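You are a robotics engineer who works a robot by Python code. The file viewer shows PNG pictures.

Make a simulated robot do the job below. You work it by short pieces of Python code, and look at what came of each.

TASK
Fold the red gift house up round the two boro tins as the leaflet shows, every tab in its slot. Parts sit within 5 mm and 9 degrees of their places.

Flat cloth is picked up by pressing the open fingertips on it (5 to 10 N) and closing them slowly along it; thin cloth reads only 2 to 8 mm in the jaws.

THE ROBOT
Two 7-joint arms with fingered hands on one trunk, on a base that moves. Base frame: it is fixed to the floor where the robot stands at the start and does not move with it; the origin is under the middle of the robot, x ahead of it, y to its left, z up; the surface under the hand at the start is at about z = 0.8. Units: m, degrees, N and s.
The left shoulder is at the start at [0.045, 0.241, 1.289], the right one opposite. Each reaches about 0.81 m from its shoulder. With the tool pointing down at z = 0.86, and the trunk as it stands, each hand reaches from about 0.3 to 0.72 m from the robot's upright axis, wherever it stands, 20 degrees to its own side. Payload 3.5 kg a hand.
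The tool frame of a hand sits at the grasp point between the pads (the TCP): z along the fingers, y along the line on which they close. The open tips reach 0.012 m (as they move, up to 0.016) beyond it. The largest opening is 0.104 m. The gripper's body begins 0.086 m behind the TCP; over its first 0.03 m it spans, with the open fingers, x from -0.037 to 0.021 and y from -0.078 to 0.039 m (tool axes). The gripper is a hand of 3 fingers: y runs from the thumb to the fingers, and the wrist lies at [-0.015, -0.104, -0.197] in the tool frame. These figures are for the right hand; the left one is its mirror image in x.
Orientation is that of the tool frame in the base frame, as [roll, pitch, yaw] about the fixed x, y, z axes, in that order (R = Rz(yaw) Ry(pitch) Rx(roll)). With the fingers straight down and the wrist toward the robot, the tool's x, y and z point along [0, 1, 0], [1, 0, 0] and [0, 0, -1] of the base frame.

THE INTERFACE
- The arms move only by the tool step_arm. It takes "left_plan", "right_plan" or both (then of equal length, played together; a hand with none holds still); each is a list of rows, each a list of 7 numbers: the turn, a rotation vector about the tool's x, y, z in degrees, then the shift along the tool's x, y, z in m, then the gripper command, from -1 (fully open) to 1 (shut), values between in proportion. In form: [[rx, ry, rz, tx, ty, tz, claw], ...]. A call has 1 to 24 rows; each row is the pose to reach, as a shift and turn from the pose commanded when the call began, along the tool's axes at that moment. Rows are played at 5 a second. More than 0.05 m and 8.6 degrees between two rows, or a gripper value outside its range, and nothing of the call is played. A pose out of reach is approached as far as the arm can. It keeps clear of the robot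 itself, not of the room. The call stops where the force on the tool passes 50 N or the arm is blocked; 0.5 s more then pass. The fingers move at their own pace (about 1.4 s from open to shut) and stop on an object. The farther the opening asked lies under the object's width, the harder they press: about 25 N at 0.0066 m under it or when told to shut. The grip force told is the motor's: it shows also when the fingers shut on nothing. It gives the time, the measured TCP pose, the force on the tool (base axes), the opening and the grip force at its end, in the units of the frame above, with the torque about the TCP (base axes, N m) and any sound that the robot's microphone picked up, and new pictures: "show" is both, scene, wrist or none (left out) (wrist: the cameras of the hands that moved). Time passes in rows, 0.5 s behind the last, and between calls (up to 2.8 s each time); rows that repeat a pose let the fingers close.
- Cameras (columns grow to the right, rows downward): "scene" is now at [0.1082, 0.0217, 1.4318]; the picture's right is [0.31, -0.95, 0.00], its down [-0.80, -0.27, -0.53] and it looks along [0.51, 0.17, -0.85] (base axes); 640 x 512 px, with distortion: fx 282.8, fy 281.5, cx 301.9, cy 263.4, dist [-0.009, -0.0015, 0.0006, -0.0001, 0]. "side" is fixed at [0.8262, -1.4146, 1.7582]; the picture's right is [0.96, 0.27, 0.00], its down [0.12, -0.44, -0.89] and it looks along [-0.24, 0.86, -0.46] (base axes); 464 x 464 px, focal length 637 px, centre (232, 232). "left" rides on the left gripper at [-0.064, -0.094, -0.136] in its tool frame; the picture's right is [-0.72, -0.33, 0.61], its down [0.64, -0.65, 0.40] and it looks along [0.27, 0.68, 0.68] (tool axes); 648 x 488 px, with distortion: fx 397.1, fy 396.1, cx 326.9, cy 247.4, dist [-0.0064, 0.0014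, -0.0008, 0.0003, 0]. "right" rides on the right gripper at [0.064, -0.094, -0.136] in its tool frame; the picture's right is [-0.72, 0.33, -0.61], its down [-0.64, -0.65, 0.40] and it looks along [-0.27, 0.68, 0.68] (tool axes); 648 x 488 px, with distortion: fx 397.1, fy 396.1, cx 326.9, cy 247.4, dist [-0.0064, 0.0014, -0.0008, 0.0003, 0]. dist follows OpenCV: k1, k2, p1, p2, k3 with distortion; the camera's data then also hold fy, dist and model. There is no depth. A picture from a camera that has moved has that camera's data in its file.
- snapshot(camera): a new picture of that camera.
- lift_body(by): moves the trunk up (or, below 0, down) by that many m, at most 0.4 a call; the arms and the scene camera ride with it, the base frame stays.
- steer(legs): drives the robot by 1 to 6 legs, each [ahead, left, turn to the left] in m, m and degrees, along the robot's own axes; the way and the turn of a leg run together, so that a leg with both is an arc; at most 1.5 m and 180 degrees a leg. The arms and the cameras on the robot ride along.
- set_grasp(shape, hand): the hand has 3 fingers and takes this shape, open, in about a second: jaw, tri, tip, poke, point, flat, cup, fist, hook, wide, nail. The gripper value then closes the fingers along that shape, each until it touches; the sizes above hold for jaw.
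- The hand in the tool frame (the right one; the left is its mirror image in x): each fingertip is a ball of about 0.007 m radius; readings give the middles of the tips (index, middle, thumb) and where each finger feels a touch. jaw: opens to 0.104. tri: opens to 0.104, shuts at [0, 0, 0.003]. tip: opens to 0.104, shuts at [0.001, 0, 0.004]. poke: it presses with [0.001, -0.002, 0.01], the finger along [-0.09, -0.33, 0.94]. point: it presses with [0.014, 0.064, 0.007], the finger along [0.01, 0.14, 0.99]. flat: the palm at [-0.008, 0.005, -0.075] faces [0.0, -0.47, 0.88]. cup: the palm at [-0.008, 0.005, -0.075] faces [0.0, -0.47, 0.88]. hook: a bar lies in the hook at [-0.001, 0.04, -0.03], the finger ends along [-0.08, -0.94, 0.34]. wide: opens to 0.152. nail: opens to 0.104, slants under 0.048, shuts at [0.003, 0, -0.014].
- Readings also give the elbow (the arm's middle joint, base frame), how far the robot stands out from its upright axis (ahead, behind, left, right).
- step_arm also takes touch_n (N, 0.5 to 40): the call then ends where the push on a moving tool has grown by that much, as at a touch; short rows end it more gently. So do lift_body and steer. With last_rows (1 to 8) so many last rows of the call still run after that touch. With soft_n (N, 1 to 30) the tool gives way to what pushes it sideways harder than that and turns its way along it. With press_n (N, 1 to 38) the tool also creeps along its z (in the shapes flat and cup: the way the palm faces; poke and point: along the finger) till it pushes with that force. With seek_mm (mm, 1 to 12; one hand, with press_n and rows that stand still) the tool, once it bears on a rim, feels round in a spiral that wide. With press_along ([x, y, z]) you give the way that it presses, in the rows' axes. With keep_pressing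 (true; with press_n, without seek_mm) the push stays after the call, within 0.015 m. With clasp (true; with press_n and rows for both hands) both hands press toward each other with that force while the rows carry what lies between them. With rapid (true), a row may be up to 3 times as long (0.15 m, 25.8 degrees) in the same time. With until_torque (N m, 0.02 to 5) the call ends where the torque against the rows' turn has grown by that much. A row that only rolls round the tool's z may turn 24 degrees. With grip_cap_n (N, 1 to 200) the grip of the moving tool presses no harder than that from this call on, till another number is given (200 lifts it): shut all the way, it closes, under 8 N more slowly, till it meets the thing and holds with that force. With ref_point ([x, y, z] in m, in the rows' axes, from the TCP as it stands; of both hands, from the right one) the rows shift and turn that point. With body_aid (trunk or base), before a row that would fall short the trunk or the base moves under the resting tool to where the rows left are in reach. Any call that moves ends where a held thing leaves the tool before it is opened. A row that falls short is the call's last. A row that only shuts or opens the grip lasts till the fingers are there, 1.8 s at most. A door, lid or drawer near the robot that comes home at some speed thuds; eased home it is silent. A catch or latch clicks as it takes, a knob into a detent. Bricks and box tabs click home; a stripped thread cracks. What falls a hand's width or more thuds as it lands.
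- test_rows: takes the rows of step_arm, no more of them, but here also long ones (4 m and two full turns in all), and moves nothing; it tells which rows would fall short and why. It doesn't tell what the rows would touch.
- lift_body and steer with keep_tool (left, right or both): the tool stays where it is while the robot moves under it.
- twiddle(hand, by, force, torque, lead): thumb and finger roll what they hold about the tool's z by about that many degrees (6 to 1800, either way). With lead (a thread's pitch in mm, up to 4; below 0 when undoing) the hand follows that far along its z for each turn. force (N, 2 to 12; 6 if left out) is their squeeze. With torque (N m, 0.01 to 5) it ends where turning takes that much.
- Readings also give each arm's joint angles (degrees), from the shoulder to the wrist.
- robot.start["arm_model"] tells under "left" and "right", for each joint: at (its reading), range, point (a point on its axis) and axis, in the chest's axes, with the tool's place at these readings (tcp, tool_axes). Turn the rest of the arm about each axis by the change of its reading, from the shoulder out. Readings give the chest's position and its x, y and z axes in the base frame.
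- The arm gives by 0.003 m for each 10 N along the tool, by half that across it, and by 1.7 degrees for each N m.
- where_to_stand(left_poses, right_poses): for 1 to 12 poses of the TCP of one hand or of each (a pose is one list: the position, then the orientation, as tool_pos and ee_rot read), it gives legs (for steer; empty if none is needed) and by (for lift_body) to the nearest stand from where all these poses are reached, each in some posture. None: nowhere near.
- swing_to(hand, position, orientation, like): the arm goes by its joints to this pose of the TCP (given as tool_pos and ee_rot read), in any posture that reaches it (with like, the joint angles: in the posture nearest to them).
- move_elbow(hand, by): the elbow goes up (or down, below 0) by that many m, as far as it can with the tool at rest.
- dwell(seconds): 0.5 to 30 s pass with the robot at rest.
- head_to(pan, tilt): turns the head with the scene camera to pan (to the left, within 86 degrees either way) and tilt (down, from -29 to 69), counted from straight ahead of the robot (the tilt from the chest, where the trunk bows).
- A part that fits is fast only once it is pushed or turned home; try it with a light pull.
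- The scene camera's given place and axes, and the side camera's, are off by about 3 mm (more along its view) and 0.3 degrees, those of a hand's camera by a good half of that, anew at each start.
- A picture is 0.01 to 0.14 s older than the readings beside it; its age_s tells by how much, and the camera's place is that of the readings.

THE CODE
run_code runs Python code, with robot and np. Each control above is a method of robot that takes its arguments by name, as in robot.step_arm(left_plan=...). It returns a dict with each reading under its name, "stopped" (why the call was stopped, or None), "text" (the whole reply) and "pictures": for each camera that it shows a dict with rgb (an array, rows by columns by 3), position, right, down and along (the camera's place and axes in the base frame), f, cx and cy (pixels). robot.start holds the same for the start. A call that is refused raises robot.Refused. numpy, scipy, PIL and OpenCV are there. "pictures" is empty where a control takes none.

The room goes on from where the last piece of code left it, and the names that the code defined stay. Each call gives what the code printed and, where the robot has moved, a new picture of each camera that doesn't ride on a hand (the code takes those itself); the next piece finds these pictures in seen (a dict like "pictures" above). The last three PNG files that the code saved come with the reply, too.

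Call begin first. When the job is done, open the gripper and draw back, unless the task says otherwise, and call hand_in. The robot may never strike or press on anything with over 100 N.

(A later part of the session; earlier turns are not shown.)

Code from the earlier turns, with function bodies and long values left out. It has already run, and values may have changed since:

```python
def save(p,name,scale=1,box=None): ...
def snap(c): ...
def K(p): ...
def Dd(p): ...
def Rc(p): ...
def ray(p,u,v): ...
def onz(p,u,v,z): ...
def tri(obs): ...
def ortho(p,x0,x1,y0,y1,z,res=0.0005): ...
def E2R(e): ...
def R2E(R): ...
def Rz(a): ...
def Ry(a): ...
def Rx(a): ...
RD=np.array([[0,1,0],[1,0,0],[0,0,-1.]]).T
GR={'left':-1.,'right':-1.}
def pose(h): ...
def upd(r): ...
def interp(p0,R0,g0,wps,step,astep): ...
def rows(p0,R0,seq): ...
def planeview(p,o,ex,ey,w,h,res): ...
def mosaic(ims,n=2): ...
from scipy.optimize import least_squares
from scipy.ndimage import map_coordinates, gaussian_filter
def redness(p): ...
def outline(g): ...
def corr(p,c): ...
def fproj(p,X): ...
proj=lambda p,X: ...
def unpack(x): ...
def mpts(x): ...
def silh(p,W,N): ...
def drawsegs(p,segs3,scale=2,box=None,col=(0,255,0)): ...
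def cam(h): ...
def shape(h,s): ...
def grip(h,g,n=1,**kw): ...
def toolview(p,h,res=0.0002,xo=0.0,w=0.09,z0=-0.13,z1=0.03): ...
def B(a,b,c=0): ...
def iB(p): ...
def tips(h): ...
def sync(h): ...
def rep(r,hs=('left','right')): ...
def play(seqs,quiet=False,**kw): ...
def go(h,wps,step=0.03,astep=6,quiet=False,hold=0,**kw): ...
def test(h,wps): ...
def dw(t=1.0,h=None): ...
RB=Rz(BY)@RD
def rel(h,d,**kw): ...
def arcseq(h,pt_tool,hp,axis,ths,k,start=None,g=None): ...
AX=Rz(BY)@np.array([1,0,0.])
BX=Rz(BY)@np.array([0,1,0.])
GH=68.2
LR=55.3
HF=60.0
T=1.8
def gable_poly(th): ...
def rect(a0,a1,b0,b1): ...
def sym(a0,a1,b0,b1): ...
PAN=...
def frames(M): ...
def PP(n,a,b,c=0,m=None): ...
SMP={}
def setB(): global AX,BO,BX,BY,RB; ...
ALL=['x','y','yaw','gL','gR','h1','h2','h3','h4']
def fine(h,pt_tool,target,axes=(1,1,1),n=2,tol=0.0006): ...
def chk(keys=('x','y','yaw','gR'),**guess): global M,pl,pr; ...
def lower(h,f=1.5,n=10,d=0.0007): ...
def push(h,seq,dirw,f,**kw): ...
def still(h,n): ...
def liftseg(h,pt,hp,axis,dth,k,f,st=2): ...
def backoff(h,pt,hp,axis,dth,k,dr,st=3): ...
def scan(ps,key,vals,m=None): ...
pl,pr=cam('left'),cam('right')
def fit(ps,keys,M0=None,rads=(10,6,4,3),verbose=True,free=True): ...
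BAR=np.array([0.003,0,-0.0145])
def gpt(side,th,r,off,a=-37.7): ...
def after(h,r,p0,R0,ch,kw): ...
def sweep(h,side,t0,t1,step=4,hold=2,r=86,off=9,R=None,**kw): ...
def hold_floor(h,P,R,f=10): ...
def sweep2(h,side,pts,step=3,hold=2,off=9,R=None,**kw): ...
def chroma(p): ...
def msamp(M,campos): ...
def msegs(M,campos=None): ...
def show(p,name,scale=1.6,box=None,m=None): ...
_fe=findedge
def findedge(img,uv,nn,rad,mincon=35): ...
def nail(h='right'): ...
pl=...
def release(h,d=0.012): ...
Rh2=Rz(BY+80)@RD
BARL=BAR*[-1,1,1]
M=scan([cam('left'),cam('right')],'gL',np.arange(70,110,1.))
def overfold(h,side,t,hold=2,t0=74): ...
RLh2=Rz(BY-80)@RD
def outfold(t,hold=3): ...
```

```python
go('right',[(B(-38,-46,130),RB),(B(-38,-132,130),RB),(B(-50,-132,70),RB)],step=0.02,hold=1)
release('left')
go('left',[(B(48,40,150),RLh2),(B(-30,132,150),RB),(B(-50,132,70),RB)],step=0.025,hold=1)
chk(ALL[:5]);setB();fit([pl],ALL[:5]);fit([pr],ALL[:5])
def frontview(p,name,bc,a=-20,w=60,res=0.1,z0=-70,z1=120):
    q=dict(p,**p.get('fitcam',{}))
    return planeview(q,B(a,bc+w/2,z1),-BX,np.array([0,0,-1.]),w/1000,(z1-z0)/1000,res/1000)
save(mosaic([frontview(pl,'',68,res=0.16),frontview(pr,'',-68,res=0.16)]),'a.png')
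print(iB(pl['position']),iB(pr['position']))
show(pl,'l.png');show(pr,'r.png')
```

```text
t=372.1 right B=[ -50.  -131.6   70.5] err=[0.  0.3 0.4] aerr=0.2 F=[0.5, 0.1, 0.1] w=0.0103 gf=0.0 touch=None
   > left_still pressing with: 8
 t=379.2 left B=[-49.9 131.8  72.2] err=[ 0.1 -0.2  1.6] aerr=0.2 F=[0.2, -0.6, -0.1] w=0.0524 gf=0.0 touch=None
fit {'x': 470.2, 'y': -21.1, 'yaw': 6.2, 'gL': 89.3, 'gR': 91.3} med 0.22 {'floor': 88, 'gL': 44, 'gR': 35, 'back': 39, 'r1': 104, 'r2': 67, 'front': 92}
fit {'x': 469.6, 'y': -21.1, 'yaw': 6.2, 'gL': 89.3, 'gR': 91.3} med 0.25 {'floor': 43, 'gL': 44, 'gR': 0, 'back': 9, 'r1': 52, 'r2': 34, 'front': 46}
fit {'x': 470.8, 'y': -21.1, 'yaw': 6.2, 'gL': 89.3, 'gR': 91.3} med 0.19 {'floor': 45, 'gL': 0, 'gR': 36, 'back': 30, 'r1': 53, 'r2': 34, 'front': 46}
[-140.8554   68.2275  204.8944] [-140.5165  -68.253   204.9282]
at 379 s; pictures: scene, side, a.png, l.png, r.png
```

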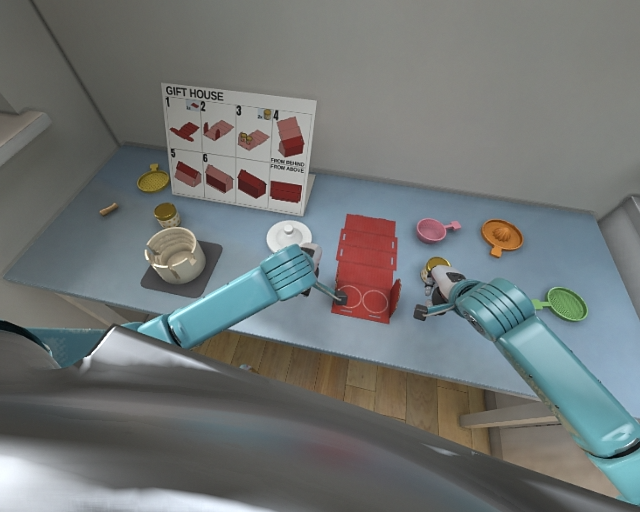

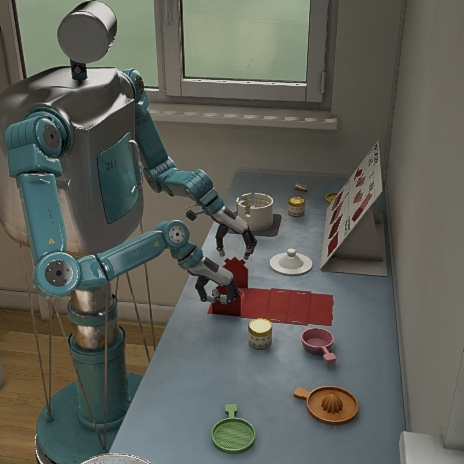

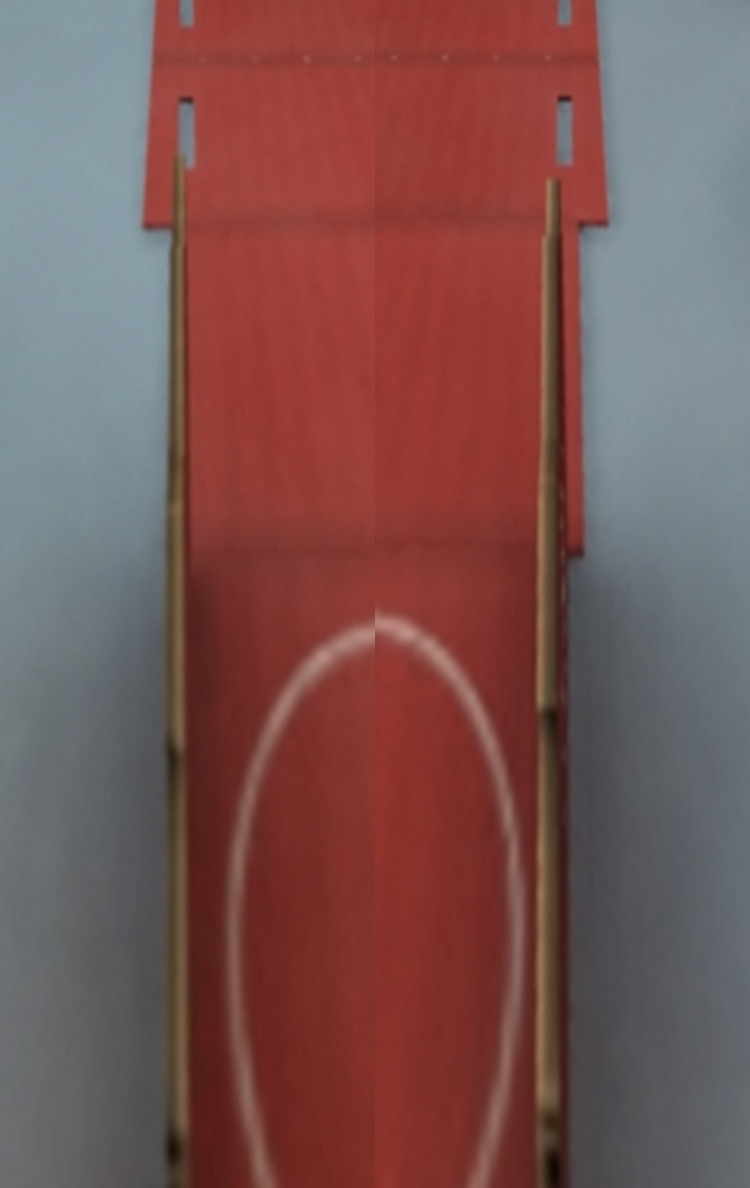

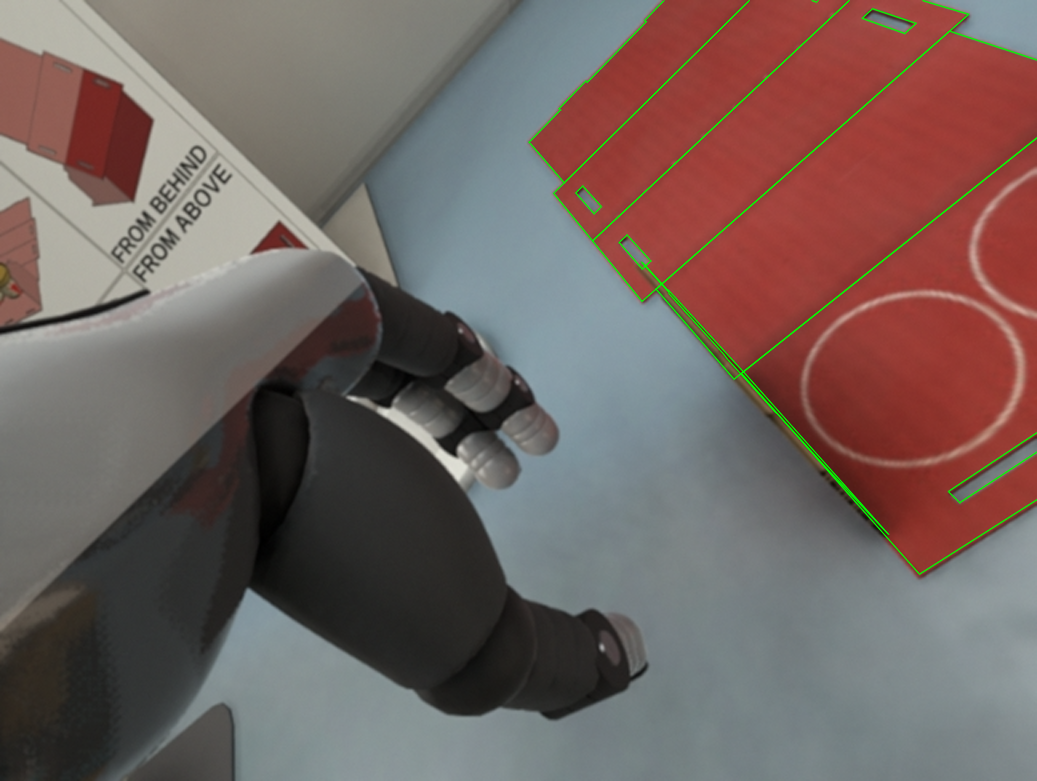

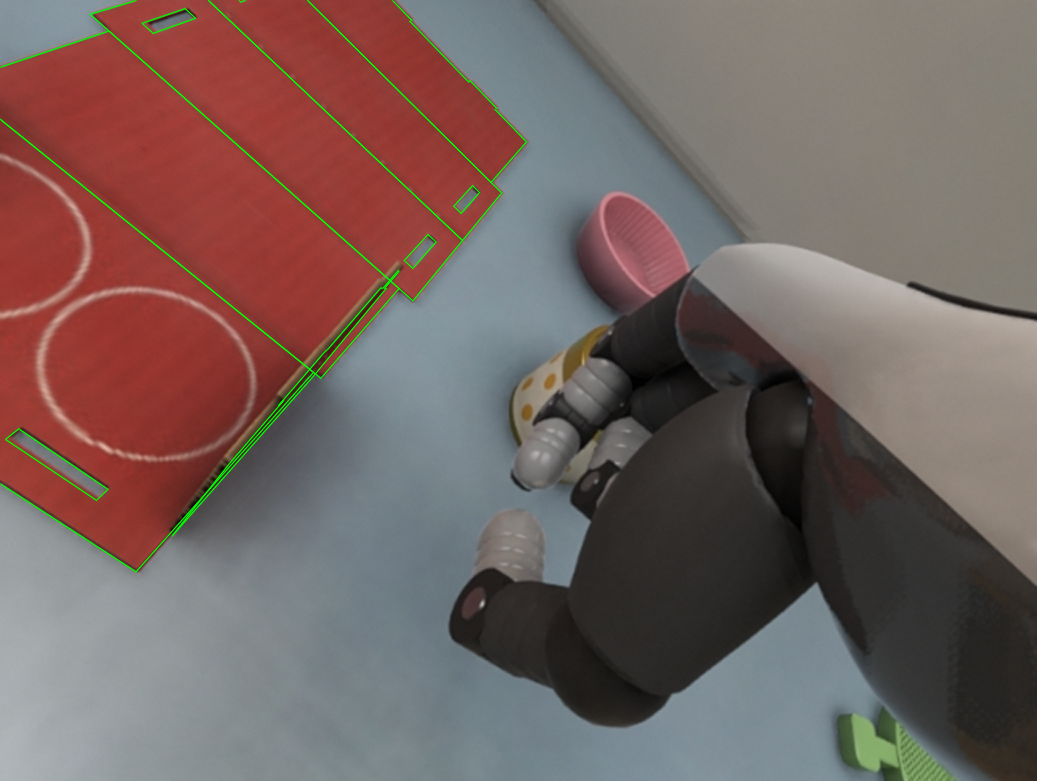

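```python
go('left',[(B(-30,132,150),RB),(B(48,40,150),RLh2),(B(48,28,60),RLh2)],step=0.025,quiet=True)
hold_floor('left',B(48,28),RLh2,8)
THB=np.array([0.003,-0.0135,-0.0147])
go('right',[(B(-38,-132,140),RB),(B(-24,-48,140),RB),(gpt(-1,92,89,-16)-RB@THB,RB)],step=0.02,hold=1)
def outfold(t,hold=3):
    play({'right':[(gpt(-1,u,89,-9)-RB@THB,RB,GR['right']) for u in list(np.linspace(95,t,11))+[t]*hold]});chk(ALL[:5],gR=t)
    play({'right':[(gpt(-1,u,89,-9)-RB@THB,RB,GR['right']) for u in list(np.linspace(t,97,9))+[97]*2]});chk(ALL[:5],gR=90.5)
outfold(65.5)
```

```text
STOP: stopped in row 7 (left hand): the force on the tool changed by as much as was asked; the commanded pose now lies on the row's line, as far along as the tool got
 t=387.0 left B=[47.6 26.9 12.5] err=[-0.4 -1.  -0.1] aerr=0.2 F=[0.3, 0.7, 1.0] w=0.052 gf=0.0 touch=None
 t=388.5 left B=[47.4 27.4 13. ] err=[-0.5 -0.5  2.4] aerr=0.3 F=[-0.31, 0.62, 7.2] w=0.0527 gf=0.0 touch=[[-0.0118, 0.0353, 0.0122], None, [-0.0044, -0.0384, 0.0118]]
   > left_still pressing with: 8
 t=391.7 right B=[-23.9 -52.5  74.3] err=[ 0.2 -0.3  0.2] aerr=0.2 F=[0.2, 0.1, 0.5] w=0.0103 gf=0.0 touch=None
   > left_still pressing with: 8
 t=394.8 right B=[-23.9 -99.   69.9] err=[ 0.2  0.7 -0.4] aerr=0.2 F=[0.03, -0.01, 0.19] w=0.0103 gf=0.0 touch=None
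   > left_still pressing with: 8
fit {'x': 471.1, 'y': -19.7, 'yaw': 6.2, 'gL': 90.1, 'gR': 65.4} med 0.2 {'floor': 86, 'gL': 19, 'gR': 82, 'back': 63, 'r1': 88, 'r2': 57, 'front': 54}
 t=397.1 right B=[-24.7 -49.5  74.6] err=[-0.4  1.5  1.2] aerr=0.2 F=[0.0, 0.03, 0.23] w=0.0103 gf=0.0 touch=None
   > left_still pressing with: 8
fit {'x': 471.5, 'y': -20.6, 'yaw': 6.1, 'gL': 89.9, 'gR': 77.5} med 0.23 {'floor': 102, 'gL': 56, 'gR': 60, 'back': 68, 'r1': 67, 'r2': 36, 'front': 44}
at 397 s; pictures: scene, side
```

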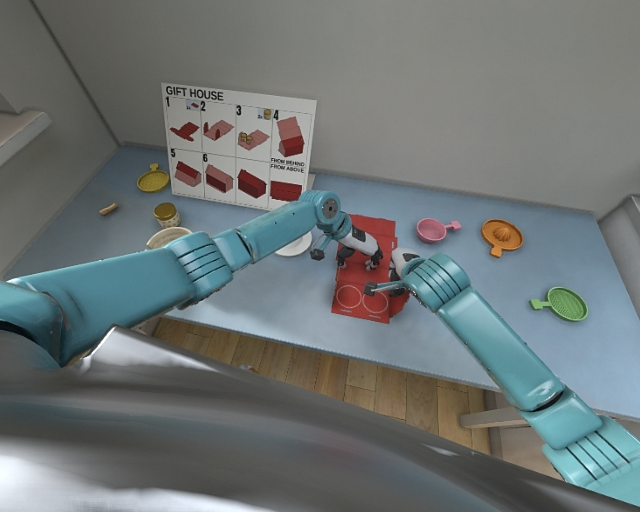

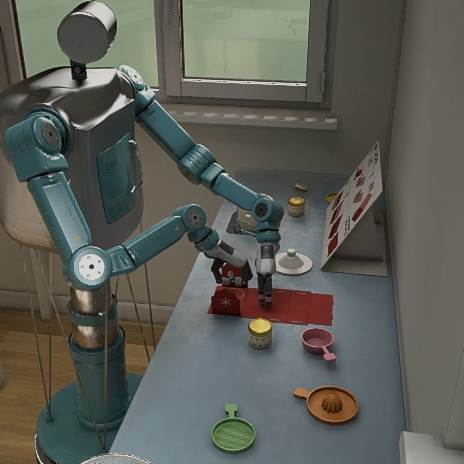

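```python
go('right',[(B(-24,-50,140),RB),(B(-38,-125,140),RB),(gpt(-1,66,76,9)-RB@BAR,RB)],step=0.02,hold=1)
overfold('right',-1,124.5,t0=70)
```

```text
t=400.2 right B=[ -35.1 -110.7   52.8] err=[ 2.  -0.3  0.8] aerr=0.2 F=[0.5, 0.3, -0.5] w=0.0103 gf=0.1 touch=None
   > left_still pressing with: 8
fit {'x': 470.8, 'y': -19.5, 'yaw': 6.0, 'gL': 89.8, 'gR': 123.9} med 0.27 {'floor': 130, 'gL': 68, 'gR': 90, 'back': 51, 'r1': 40, 'r2': 30, 'front': 39}
fit {'x': 470.7, 'y': -20.1, 'yaw': 6.1, 'gL': 90.1, 'gR': 91.9} med 0.25 {'floor': 88, 'gL': 26, 'gR': 78, 'back': 59, 'r1': 77, 'r2': 44, 'front': 51}
at 408 s; pictures: scene, side
```

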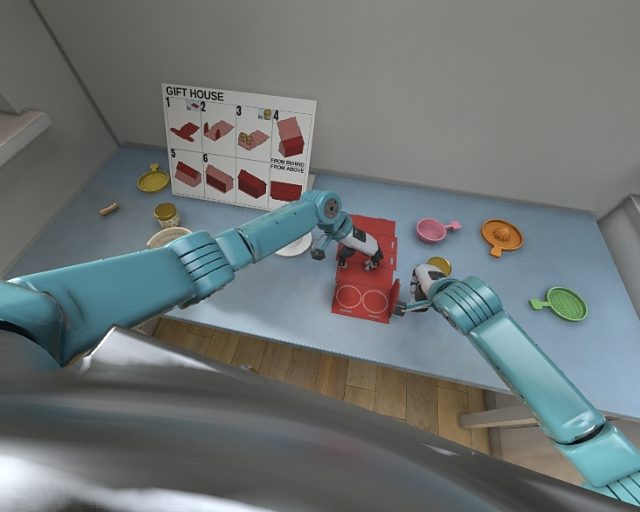

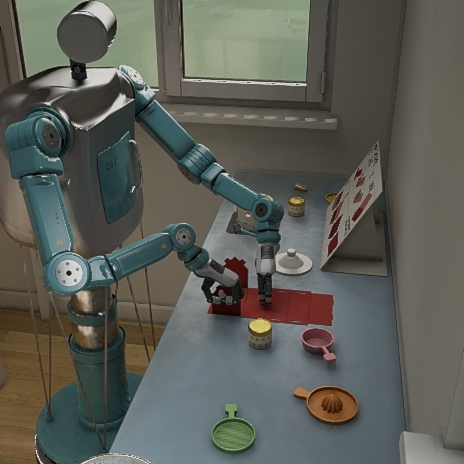

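```python
overfold('right',-1,125.5,t0=74)
go('right',[(B(-38,-110,140),RB),(B(-24,-42,140),RB),(gpt(-1,M['gR'],89,-16)-RB@THB,RB)],step=0.02,hold=1)
def nudge(h,side,target,inside=True,t0=None):
    key='gL' if side>0 else 'gR';thb=THB*[1 if h=='right' else -1,1,1];sg=1 if inside else -1;u=M[key]+sg*2.5
    for i in range(14):
        play({h:[(gpt(side,u,89,-9*sg)-RB@thb,RB,GR[h])]*2},quiet=True);chk(ALL[:5])
        e=(M[key]-target)*sg
        if e<0.3: break
        u-=sg*min(2.0,max(0.4,e*0.7))
    play({h:[(gpt(side,u+sg*5,89,-9*sg)-RB@thb,RB,GR[h])]*2},quiet=True);chk(ALL[:5])
nudge('right',-1,90.2)
```

```text
fit {'x': 470.8, 'y': -19.6, 'yaw': 6.0, 'gL': 89.9, 'gR': 125.1} med 0.31 {'floor': 129, 'gL': 74, 'gR': 88, 'back': 55, 'r1': 33, 'r2': 32, 'front': 37}
fit {'x': 470.8, 'y': -19.6, 'yaw': 6.0, 'gL': 90.2, 'gR': 93.8} med 0.25 {'floor': 91, 'gL': 28, 'gR': 77, 'back': 58, 'r1': 79, 'r2': 66, 'front': 49}
 t=418.2 right B=[-25.7 -49.5  73.6] err=[-1.1 -0.1  0.1] aerr=0.3 F=[1.2, 0.4, 0.0] w=0.0113 gf=0.0 touch=None
   > left_still pressing with: 8
fit {'x': 471.5, 'y': -19.6, 'yaw': 6.0, 'gL': 90.0, 'gR': 93.3} med 0.23 {'floor': 103, 'gL': 51, 'gR': 83, 'back': 66, 'r1': 66, 'r2': 37, 'front': 43}
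fit {'x': 470.9, 'y': -19.9, 'yaw': 6.0, 'gL': 89.9, 'gR': 91.8} med 0.24 {'floor': 101, 'gL': 50, 'gR': 84, 'back': 67, 'r1': 67, 'r2': 38, 'front': 42}
fit {'x': 471.1, 'y': -19.4, 'yaw': 6.0, 'gL': 89.9, 'gR': 90.3} med 0.27 {'floor': 100, 'gL': 52, 'gR': 84, 'back': 67, 'r1': 69, 'r2': 44, 'front': 45}
fit {'x': 471.3, 'y': -20.2, 'yaw': 6.0, 'gL': 90.0, 'gR': 90.2} med 0.22 {'floor': 104, 'gL': 52, 'gR': 67, 'back': 65, 'r1': 63, 'r2': 37, 'front': 42}
at 420 s; pictures: scene, side
```

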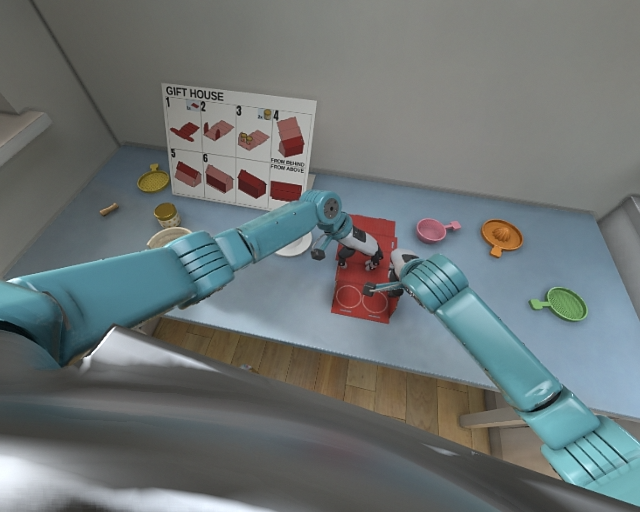

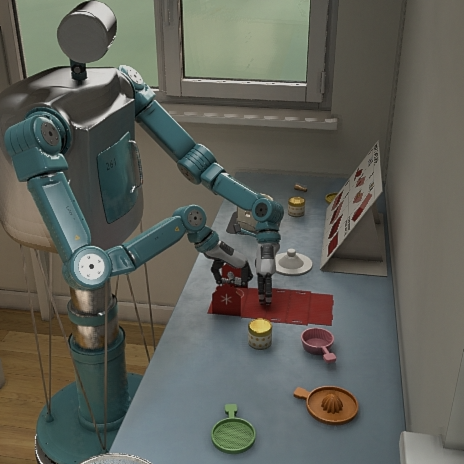

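```python
nudge('right',-1,89.45)
go('right',[(B(-24,-48,140),RB),(B(-30,-140,150),RB)],step=0.025,quiet=True)
release('left')
go('left',[(B(48,40,150),RLh2),(B(-30,140,150),RB)],step=0.025,quiet=True)
shape('left','nail');grip('left',0.8)
shape('right','jaw');grip('right',0.0,grip_cap_n=200)
go('right',[(B(48,-40,150),Rh2),(B(48,-28,60),Rh2)],step=0.025,quiet=True)
hold_floor('right',B(48,-28),Rh2,8)
go('left',[(gpt(1,72,76,9)-RB@BARL,RB)],step=0.02,hold=1);chk(ALL[:5]);setB()
overfold('left',1,125,t0=74)
```

```text
fit {'x': 471.2, 'y': -19.4, 'yaw': 6.0, 'gL': 89.9, 'gR': 89.2} med 0.25 {'floor': 98, 'gL': 50, 'gR': 84, 'back': 66, 'r1': 69, 'r2': 44, 'front': 43}
fit {'x': 471.2, 'y': -19.6, 'yaw': 6.0, 'gL': 89.9, 'gR': 89.1} med 0.23 {'floor': 102, 'gL': 53, 'gR': 63, 'back': 66, 'r1': 65, 'r2': 37, 'front': 42}
left nail [[0.0005, 0.0584, 0.002], [0.0098, -0.0027, -0.0449], [-0.0006, -0.059, 0.0015]] 0.0942
left g 0.8 [[-0.0032, 0.0121, -0.0143], [0.0086, -0.0025, -0.0468], [-0.003, -0.0132, -0.0142]] 0.0104 0.0 None
right jaw [[0.0052, 0.0566, 0.0029], [-0.012, 0.0539, 0.0053], [0.0012, -0.0583, 0.0018]] 0.0958
right g 0.0 [[0.0059, 0.0337, 0.0037], [-0.011, 0.0332, 0.0044], [-0.0001, -0.0332, 0.0029]] 0.0506 0.0 None
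STOP: stopped in row 7 (right hand): the force on the tool changed by as much as was asked; the commanded pose now lies on the row's line, as far along as the tool got
 t=441.7 right B=[ 50.  -26.3  14. ] err=[1.9 1.7 0. ] aerr=0.1 F=[0.8, -0.3, 1.1] w=0.0512 gf=0.1 touch=[None, [-0.0074, 0.0315, 0.012], None]
 t=443.1 right B=[ 50.7 -26.3  12.5] err=[2.7 1.7 2.4] aerr=0.1 F=[-1.68, 0.13, 7.45] w=0.0524 gf=0.0 touch=[[0.0097, 0.0346, 0.0121], [-0.0083, 0.0323, 0.0122], [0.0034, -0.0378, 0.0122]]
   > right_still pressing with: 8
 t=445.1 left B=[-37.3 100.9  56.6] err=[ 0.4 -2.4  1.2] aerr=0.4 F=[0.9, 1.0, 0.1] w=0.0103 gf=0.1 touch=None
   > right_still pressing with: 8
fit {'x': 470.6, 'y': -19.2, 'yaw': 6.1, 'gL': 89.3, 'gR': 90.2} med 0.28 {'floor': 90, 'gL': 92, 'gR': 33, 'back': 63, 'r1': 91, 'r2': 68, 'front': 57}
fit {'x': 471.8, 'y': -19.2, 'yaw': 6.3, 'gL': 124.6, 'gR': 90.1} med 0.31 {'floor': 128, 'gL': 93, 'gR': 64, 'back': 53, 'r1': 48, 'r2': 37, 'front': 43}
fit {'x': 471.7, 'y': -18.9, 'yaw': 6.3, 'gL': 94.3, 'gR': 90.3} med 0.25 {'floor': 92, 'gL': 75, 'gR': 32, 'back': 55, 'r1': 92, 'r2': 66, 'front': 58}
at 453 s; pictures: scene, side
```

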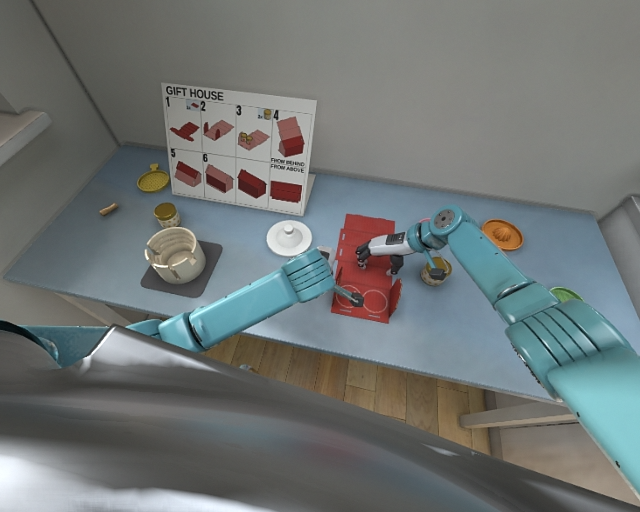

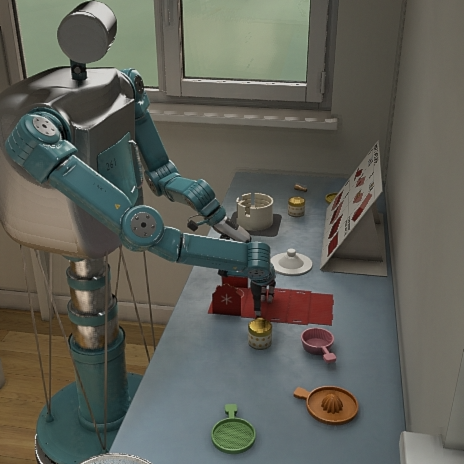

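```python
THBL=THB*[-1,1,1]
go('left',[(B(-38,110,140),RB),(B(-24,42,140),RB),(gpt(1,M['gL'],89,-17)-RB@THBL,RB)],step=0.02,hold=1)
nudge('left',1,90.0)
go('left',[(B(-24,48,140),RB),(B(-38,132,140),RB),(B(-50,132,70),RB)],step=0.02,hold=1,quiet=True)
release('right')
go('right',[(B(48,-40,150),Rh2),(B(-30,-132,150),RB),(B(-50,-132,80),RB)],step=0.025,hold=1,quiet=True)
def sight():
    chk(ALL[:5]);setB();save(mosaic([frontview(pl,'',68,res=0.12,z0=40,z1=130),frontview(pr,'',-68,res=0.12,z0=40,z1=130)]),'a.png');print(iB(pl['position']),iB(pr['position']))
sight()
```

```text
t=456.1 left B=[-24.2  47.   72.7] err=[ 0.  -0.4 -0.3] aerr=0.3 F=[-0.8, 0.3, -0.5] w=0.0103 gf=0.0 touch=None
   > right_still pressing with: 8
fit {'x': 472.0, 'y': -19.4, 'yaw': 6.3, 'gL': 94.1, 'gR': 90.0} med 0.24 {'floor': 98, 'gL': 71, 'gR': 52, 'back': 60, 'r1': 70, 'r2': 47, 'front': 49}
fit {'x': 470.3, 'y': -19.4, 'yaw': 6.3, 'gL': 91.9, 'gR': 89.9} med 0.27 {'floor': 95, 'gL': 74, 'gR': 52, 'back': 66, 'r1': 80, 'r2': 50, 'front': 53}
fit {'x': 471.9, 'y': -18.6, 'yaw': 6.3, 'gL': 91.4, 'gR': 89.9} med 0.25 {'floor': 96, 'gL': 81, 'gR': 49, 'back': 66, 'r1': 80, 'r2': 48, 'front': 49}
fit {'x': 471.4, 'y': -19.2, 'yaw': 6.2, 'gL': 90.8, 'gR': 89.9} med 0.28 {'floor': 95, 'gL': 85, 'gR': 51, 'back': 64, 'r1': 81, 'r2': 50, 'front': 50}
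fit {'x': 471.5, 'y': -19.4, 'yaw': 6.2, 'gL': 89.3, 'gR': 89.9} med 0.28 {'floor': 97, 'gL': 75, 'gR': 50, 'back': 67, 'r1': 84, 'r2': 50, 'front': 52}
fit {'x': 471.0, 'y': -18.8, 'yaw': 6.3, 'gL': 89.2, 'gR': 90.0} med 0.23 {'floor': 100, 'gL': 62, 'gR': 51, 'back': 67, 'r1': 77, 'r2': 50, 'front': 47}
fit {'x': 470.8, 'y': -18.2, 'yaw': 6.2, 'gL': 87.9, 'gR': 90.3} med 0.21 {'floor': 77, 'gL': 26, 'gR': 31, 'back': 39, 'r1': 107, 'r2': 71, 'front': 92}
[-142.1491   69.7907  204.1785] [-143.3793  -68.2206  213.828 ]
at 470 s; pictures: scene, side, a.png
```

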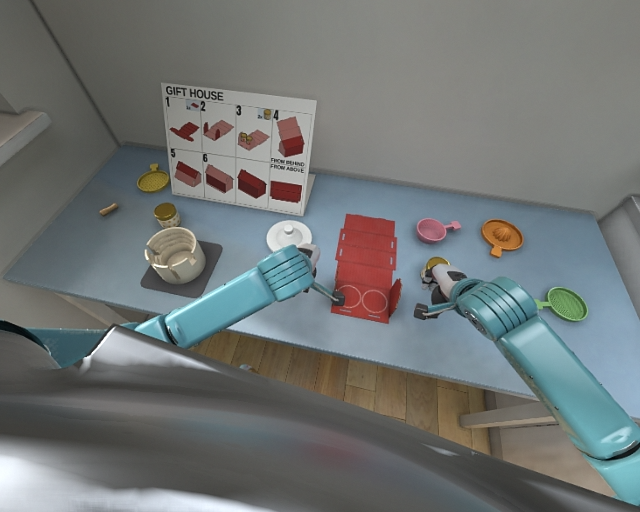

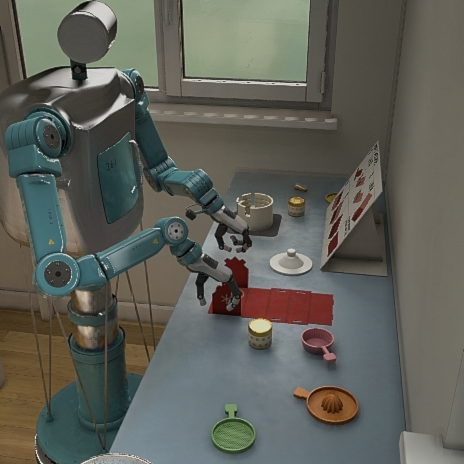

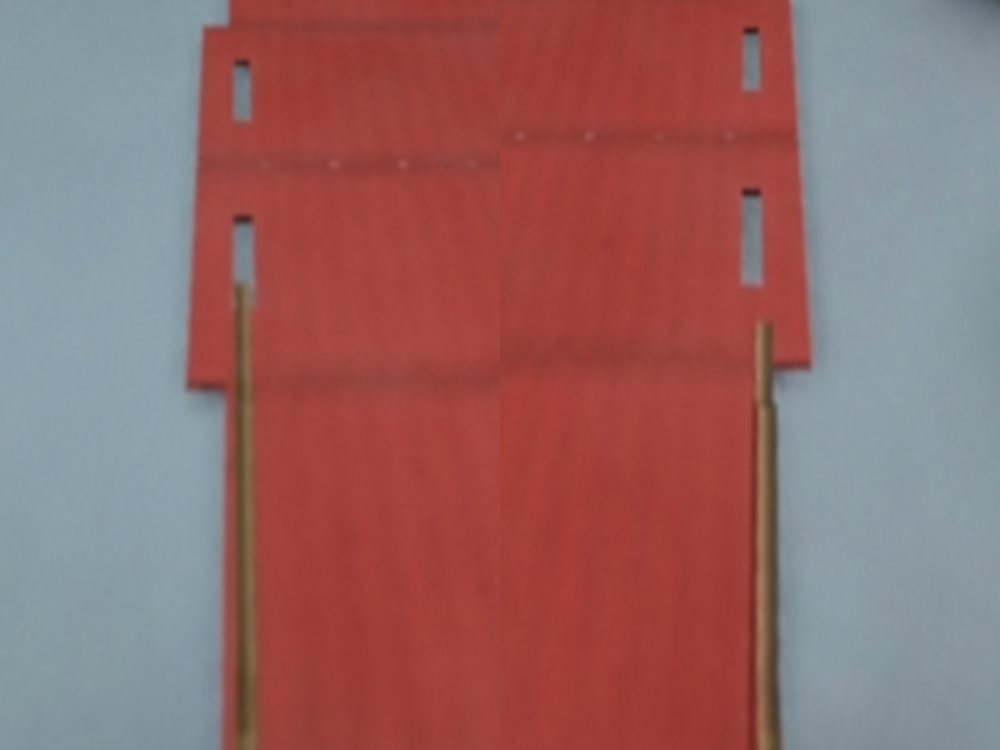

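```python
go('left',[(B(-50,132,170),RB),((0.44,0.40,1.0),RD),((0.46,0.60,0.98),RD)],step=0.03,hold=1,quiet=True)
shape('left','jaw');grip('left',-1,grip_cap_n=200)
go('right',[(B(-50,-132,130),RB),((0.50,-0.25,0.93),RD)],step=0.03,hold=1,quiet=True);grip('right',-1)
TL1=cam('left');TR1=cam('right')
go('left',[((0.53,0.64,0.97),Rz(10)@RD)],hold=1,quiet=True);TL2=cam('left')
go('right',[((0.58,-0.27,0.92),Rz(10)@RD)],hold=1,quiet=True);TR2=cam('right')
save(mosaic([TL1,TL2,TR1,TR2]),'a.png')
def bview(p,a0,a1,b0,b1,c,res=0.2):
    q=dict(p,**p.get('fitcam',{}));return planeview(q,B(a1,b1,c),-BX,-AX,(b1-b0)/1000,(a1-a0)/1000,res/1000)
save(mosaic([bview(pl,-100,20,-80,80,1.3),bview(pr,-100,20,-80,80,1.3)],1),'b.png')
```

```text
left jaw [[-0.0054, 0.0563, 0.003], [0.0113, 0.0552, 0.004], [-0.0011, -0.0576, 0.0019]] 0.0948
left g -1 [[-0.004, 0.0532, 0.0038], [0.0113, 0.0591, 0.0025], [0.0012, -0.0605, 0.0025]] 0.1021 0.1 None
right g -1 [[0.0059, 0.0583, 0.0029], [-0.0111, 0.0584, 0.0033], [0.0003, -0.0589, 0.0021]] 0.0969 0.1 None
at 487 s; pictures: scene, side, a.png, b.png
```

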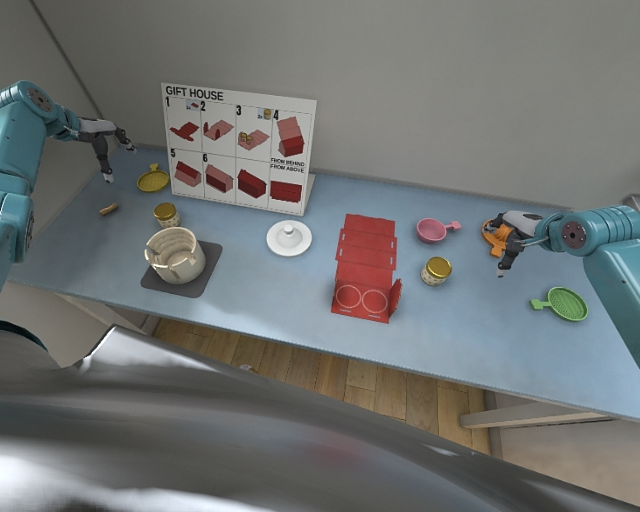

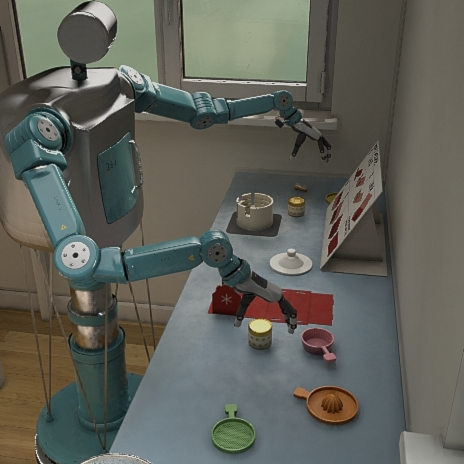

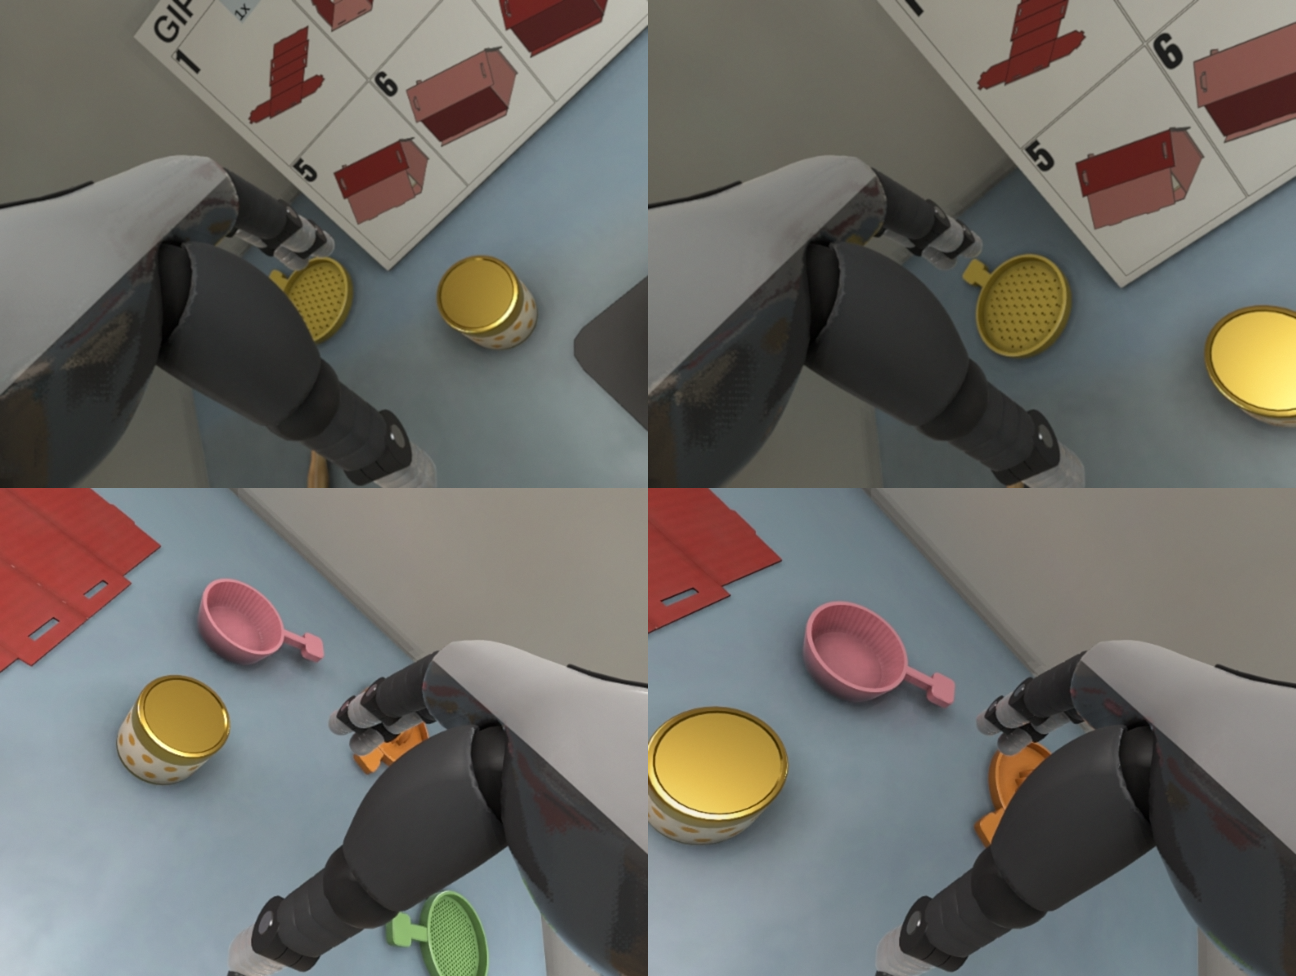

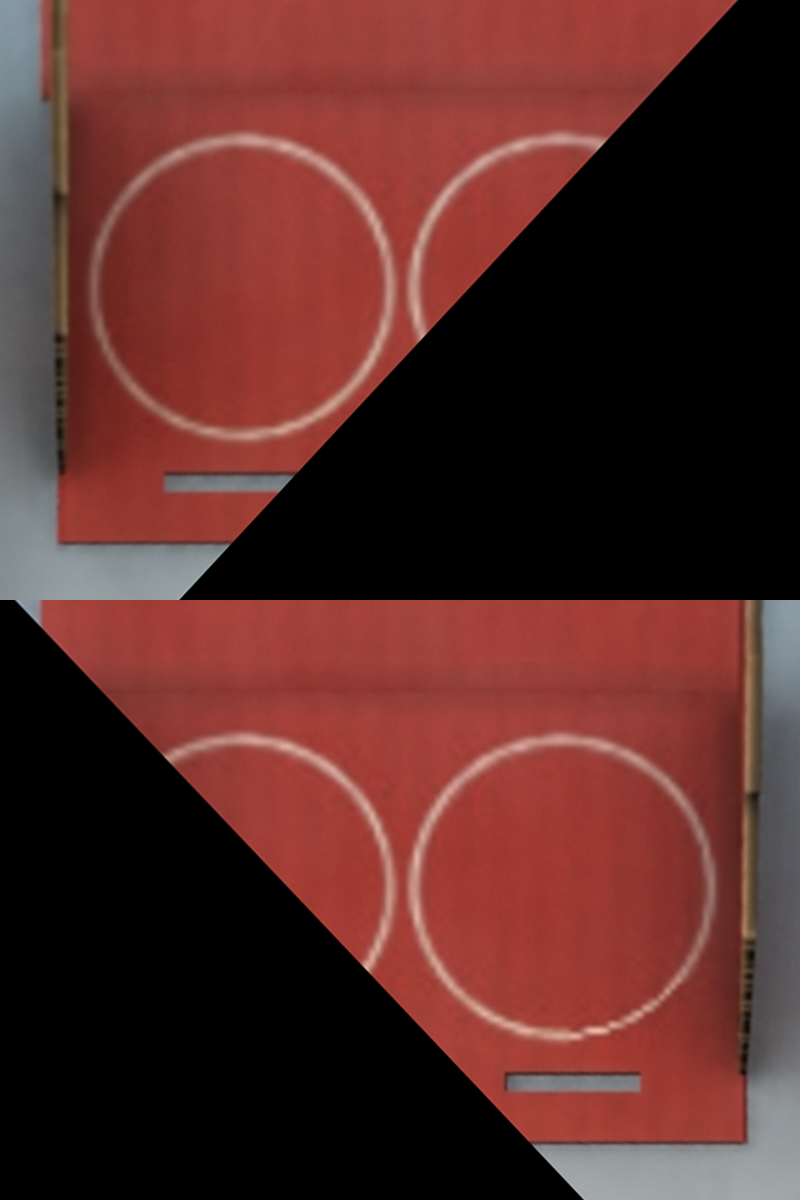

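```python
H0=1.6;H1=60.9
PAN['back']=[np.array([(-2.1,-71.6),(-2.1,71.6),(H1,71.6),(H1,-71.6)])]
def frames(M):
    R=Rz(M['yaw'])@Ry(M['pitch'])@Rx(M['roll']);o=np.array([M['x'],M['y'],800+T/2+M['z']]);F={'floor':(o,R)}
    F['gL']=(o+R@[0,GH,0],R@Rx(M['gL']));F['gR']=(o+R@[0,-GH,0],R@Rx(-M['gR']));o=o+R@[H0,0,0]
    for n,k,Ln in[('back','h1',H1),('r1','h2',LR),('r2','h3',LR),('front','h4',HF)]:
        R=R@Ry(-M[k]);F[n]=(o,R);o=o+R@[Ln,0,0]
    return F
PAN['back']=[rect(0,H1,-71.6,71.6)]
def mksmp():
    for n,ps in PAN.items():
        l=[]
        for q in ps:
            for i in range(len(q)):
                a,b=q[i],q[(i+1)%len(q)];Ls=np.linalg.norm(b-a)
                if Ls<4: continue
                d=(b-a)/Ls;k=max(1,int(Ls/3.5))
                for t in (np.arange(k)+.5)/k: l.append(np.r_[a+(b-a)*t,d])
        SMP[n]=np.array(l)
mksmp()
def cylsegs(c,r,z0,z1):
    t=np.linspace(0,2*np.pi,49);o=[]
    for z in(z0,z1):
        P=np.c_[c[0]+r*np.cos(t),c[1]+r*np.sin(t),np.full(49,z)];o+=list(zip(P[:-1],P[1:]))
    return o
def tinfit(ps,c,r=0.028,h=0.05,z0=0.8,fix=False):
    x=np.array([c[0],c[1],r,h]);ims=[]
    for p in ps:
        f=gaussian_filter(p['rgb'].astype(float),(.5,.5,0));ims.append(np.clip((f[...,0]-f[...,2])/(f.sum(2)+20)*600,-30,45))
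    t=np.linspace(0,2*np.pi,72,endpoint=False);N=np.c_[np.cos(t),np.sin(t),0*t]
    def pts(x,p):
        v=p['position'][:2]-x[:2];near=(N[:,:2]@v)>x[2];return np.c_[x[:2]+N[:,:2]*x[2],np.where(near,z0+0.001,z0+x[3]-0.001)]
    for rad in(14,8,5,3):
        ob=[]
        for p,im in zip(ps,ims):
            W=pts(x,p);uv=fproj(p,W);d=fproj(p,W+np.c_[-N[:,1],N[:,0],0*t]*1e-3)-uv;d/=np.linalg.norm(d,axis=1)[:,None];nn=np.stack([-d[:,1],d[:,0]],1);nn*=np.sign(((fproj(p,W+N*1e-3)-uv)*nn).sum(1))[:,None]
            e,ok=_fe(im,uv,nn,rad,12);ob.append((e,nn,ok))
        x=least_squares(lambda x:np.concatenate([((fproj(p,pts(x,p))-e)*nn).sum(1)[ok] for p,(e,nn,ok) in zip(ps,ob)]+[(x[2:]-[r,h])*(1e5 if fix else 100)]),x,loss='soft_l1',x_scale=1e-3).x
    return x
xr=tinfit([TR1,TR2],(0.553,-0.181));xl=tinfit([TL1,TL2],(0.5056,0.557));print(xr,xl)
print(tinfit([TR1],xr),tinfit([TL1],xl))
save(mosaic([drawsegs(p,cylsegs(x,x[2],0.8,0.8+x[3]),3,b) for p,x,b in[(TL1,xl,(400,220,600,380)),(TL2,xl,(448,280,648,440)),(TR1,xr,(80,160,280,320)),(TR2,xr,(0,200,200,360))]]),'a.png')
```

```text
[ 0.5537 -0.1813  0.0293  0.0504] [0.5055 0.5559 0.0294 0.0501]
[ 0.5529 -0.1813  0.0291  0.0519] [0.5057 0.556  0.0296 0.0495]
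at 487 s; pictures: a.png
```

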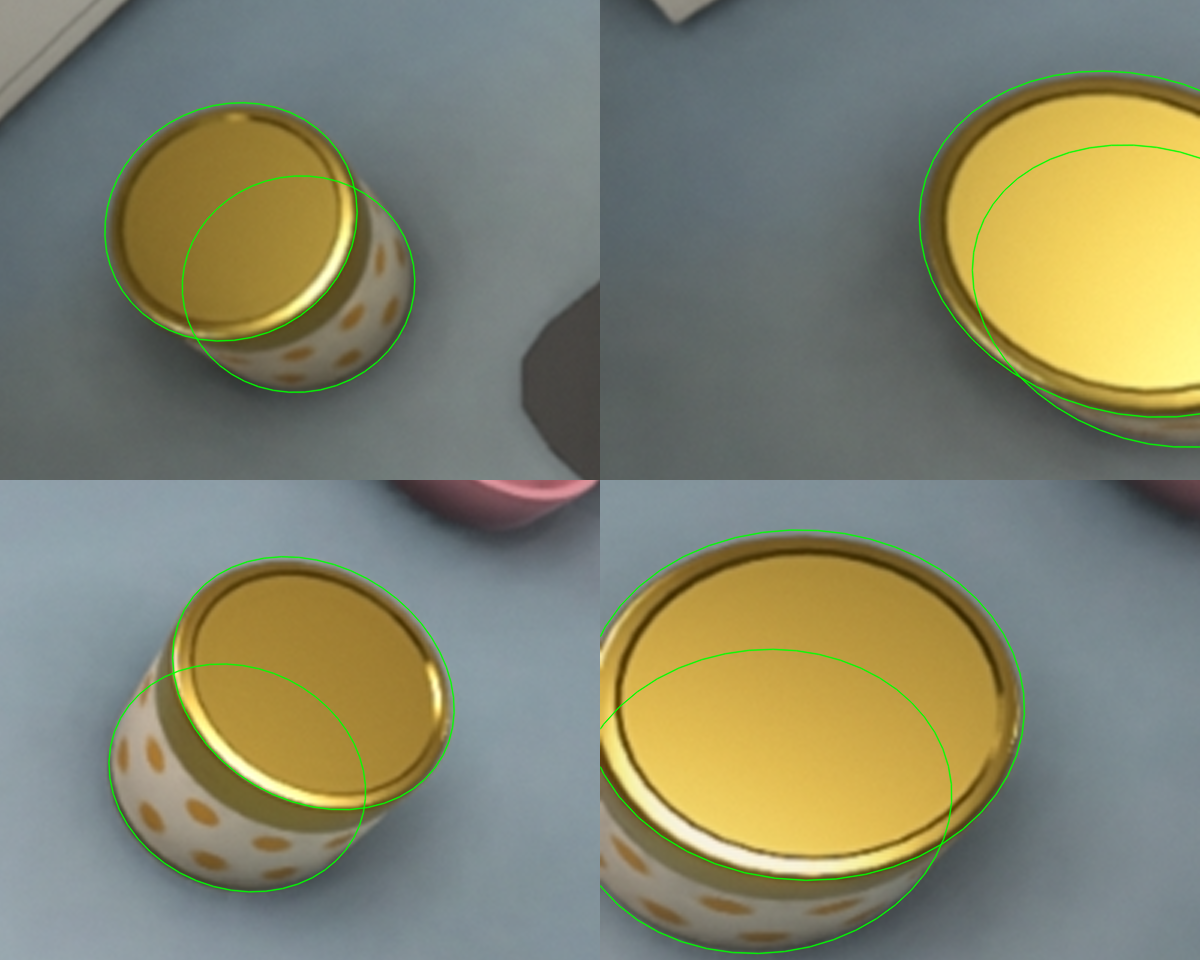

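```python
TC=np.array([-0.0015,0,0.0])
P=np.array([0.5535,-0.1813,0.828])
go('right',[(P+[0,0,0.085]-RB@TC,RB,-0.7)],step=0.025,hold=2,quiet=True)
go('right',[(P-RB@TC,RB)],step=0.015,hold=1)
r=grip('right',1,6,grip_cap_n=12);r=dw(1,'right')
r=rel('right',[0,0,0.03],step=0.008,hold=1);r=dw(2,'right')
pr=cam('right');save(pr,'r.png',1.6)
```

```text
t=491.5 right B=[  63.5 -171.4   27.4] err=[-0.9 -1.4 -0.1] aerr=0.1 F=[0.4, -0.8, -0.1] w=0.0863 gf=0.0 touch=None
right g 1 [[0.0065, 0.0336, 0.0042], [-0.0111, 0.0338, 0.0038], [-0.0009, -0.033, 0.0023]] 0.051 12.3 None
 t=494.9 right B=[  62.7 -171.2   28.3] err=[-1.7 -1.2  0.8] aerr=0.1 F=[0.0, 0.44, 0.09] w=0.051 gf=12.3 touch=[[0.0051, 0.0302, 0.0036], [-0.0103, 0.029, 0.0048], [-0.0003, -0.0273, 0.0028]]
 t=496.2 right B=[  64.4 -169.8   57.4] err=[ 0.   0.2 -0.1] aerr=0.1 F=[-0.8, -0.6, -0.5] w=0.0503 gf=11.6 touch=[[0.0051, 0.0289, 0.0038], [-0.0095, 0.0292, 0.0048], [-0.0005, -0.0281, 0.0027]]
 t=498.2 right B=[  64.5 -169.6   57.3] err=[ 0.1  0.4 -0.2] aerr=0.1 F=[0.02, 0.06, -0.5] w=0.0501 gf=12.0 touch=[[0.005, 0.0292, 0.0034], [-0.0099, 0.0282, 0.0036], [-0.0013, -0.0285, 0.0027]]
at 498 s; pictures: scene, side, r.png
```

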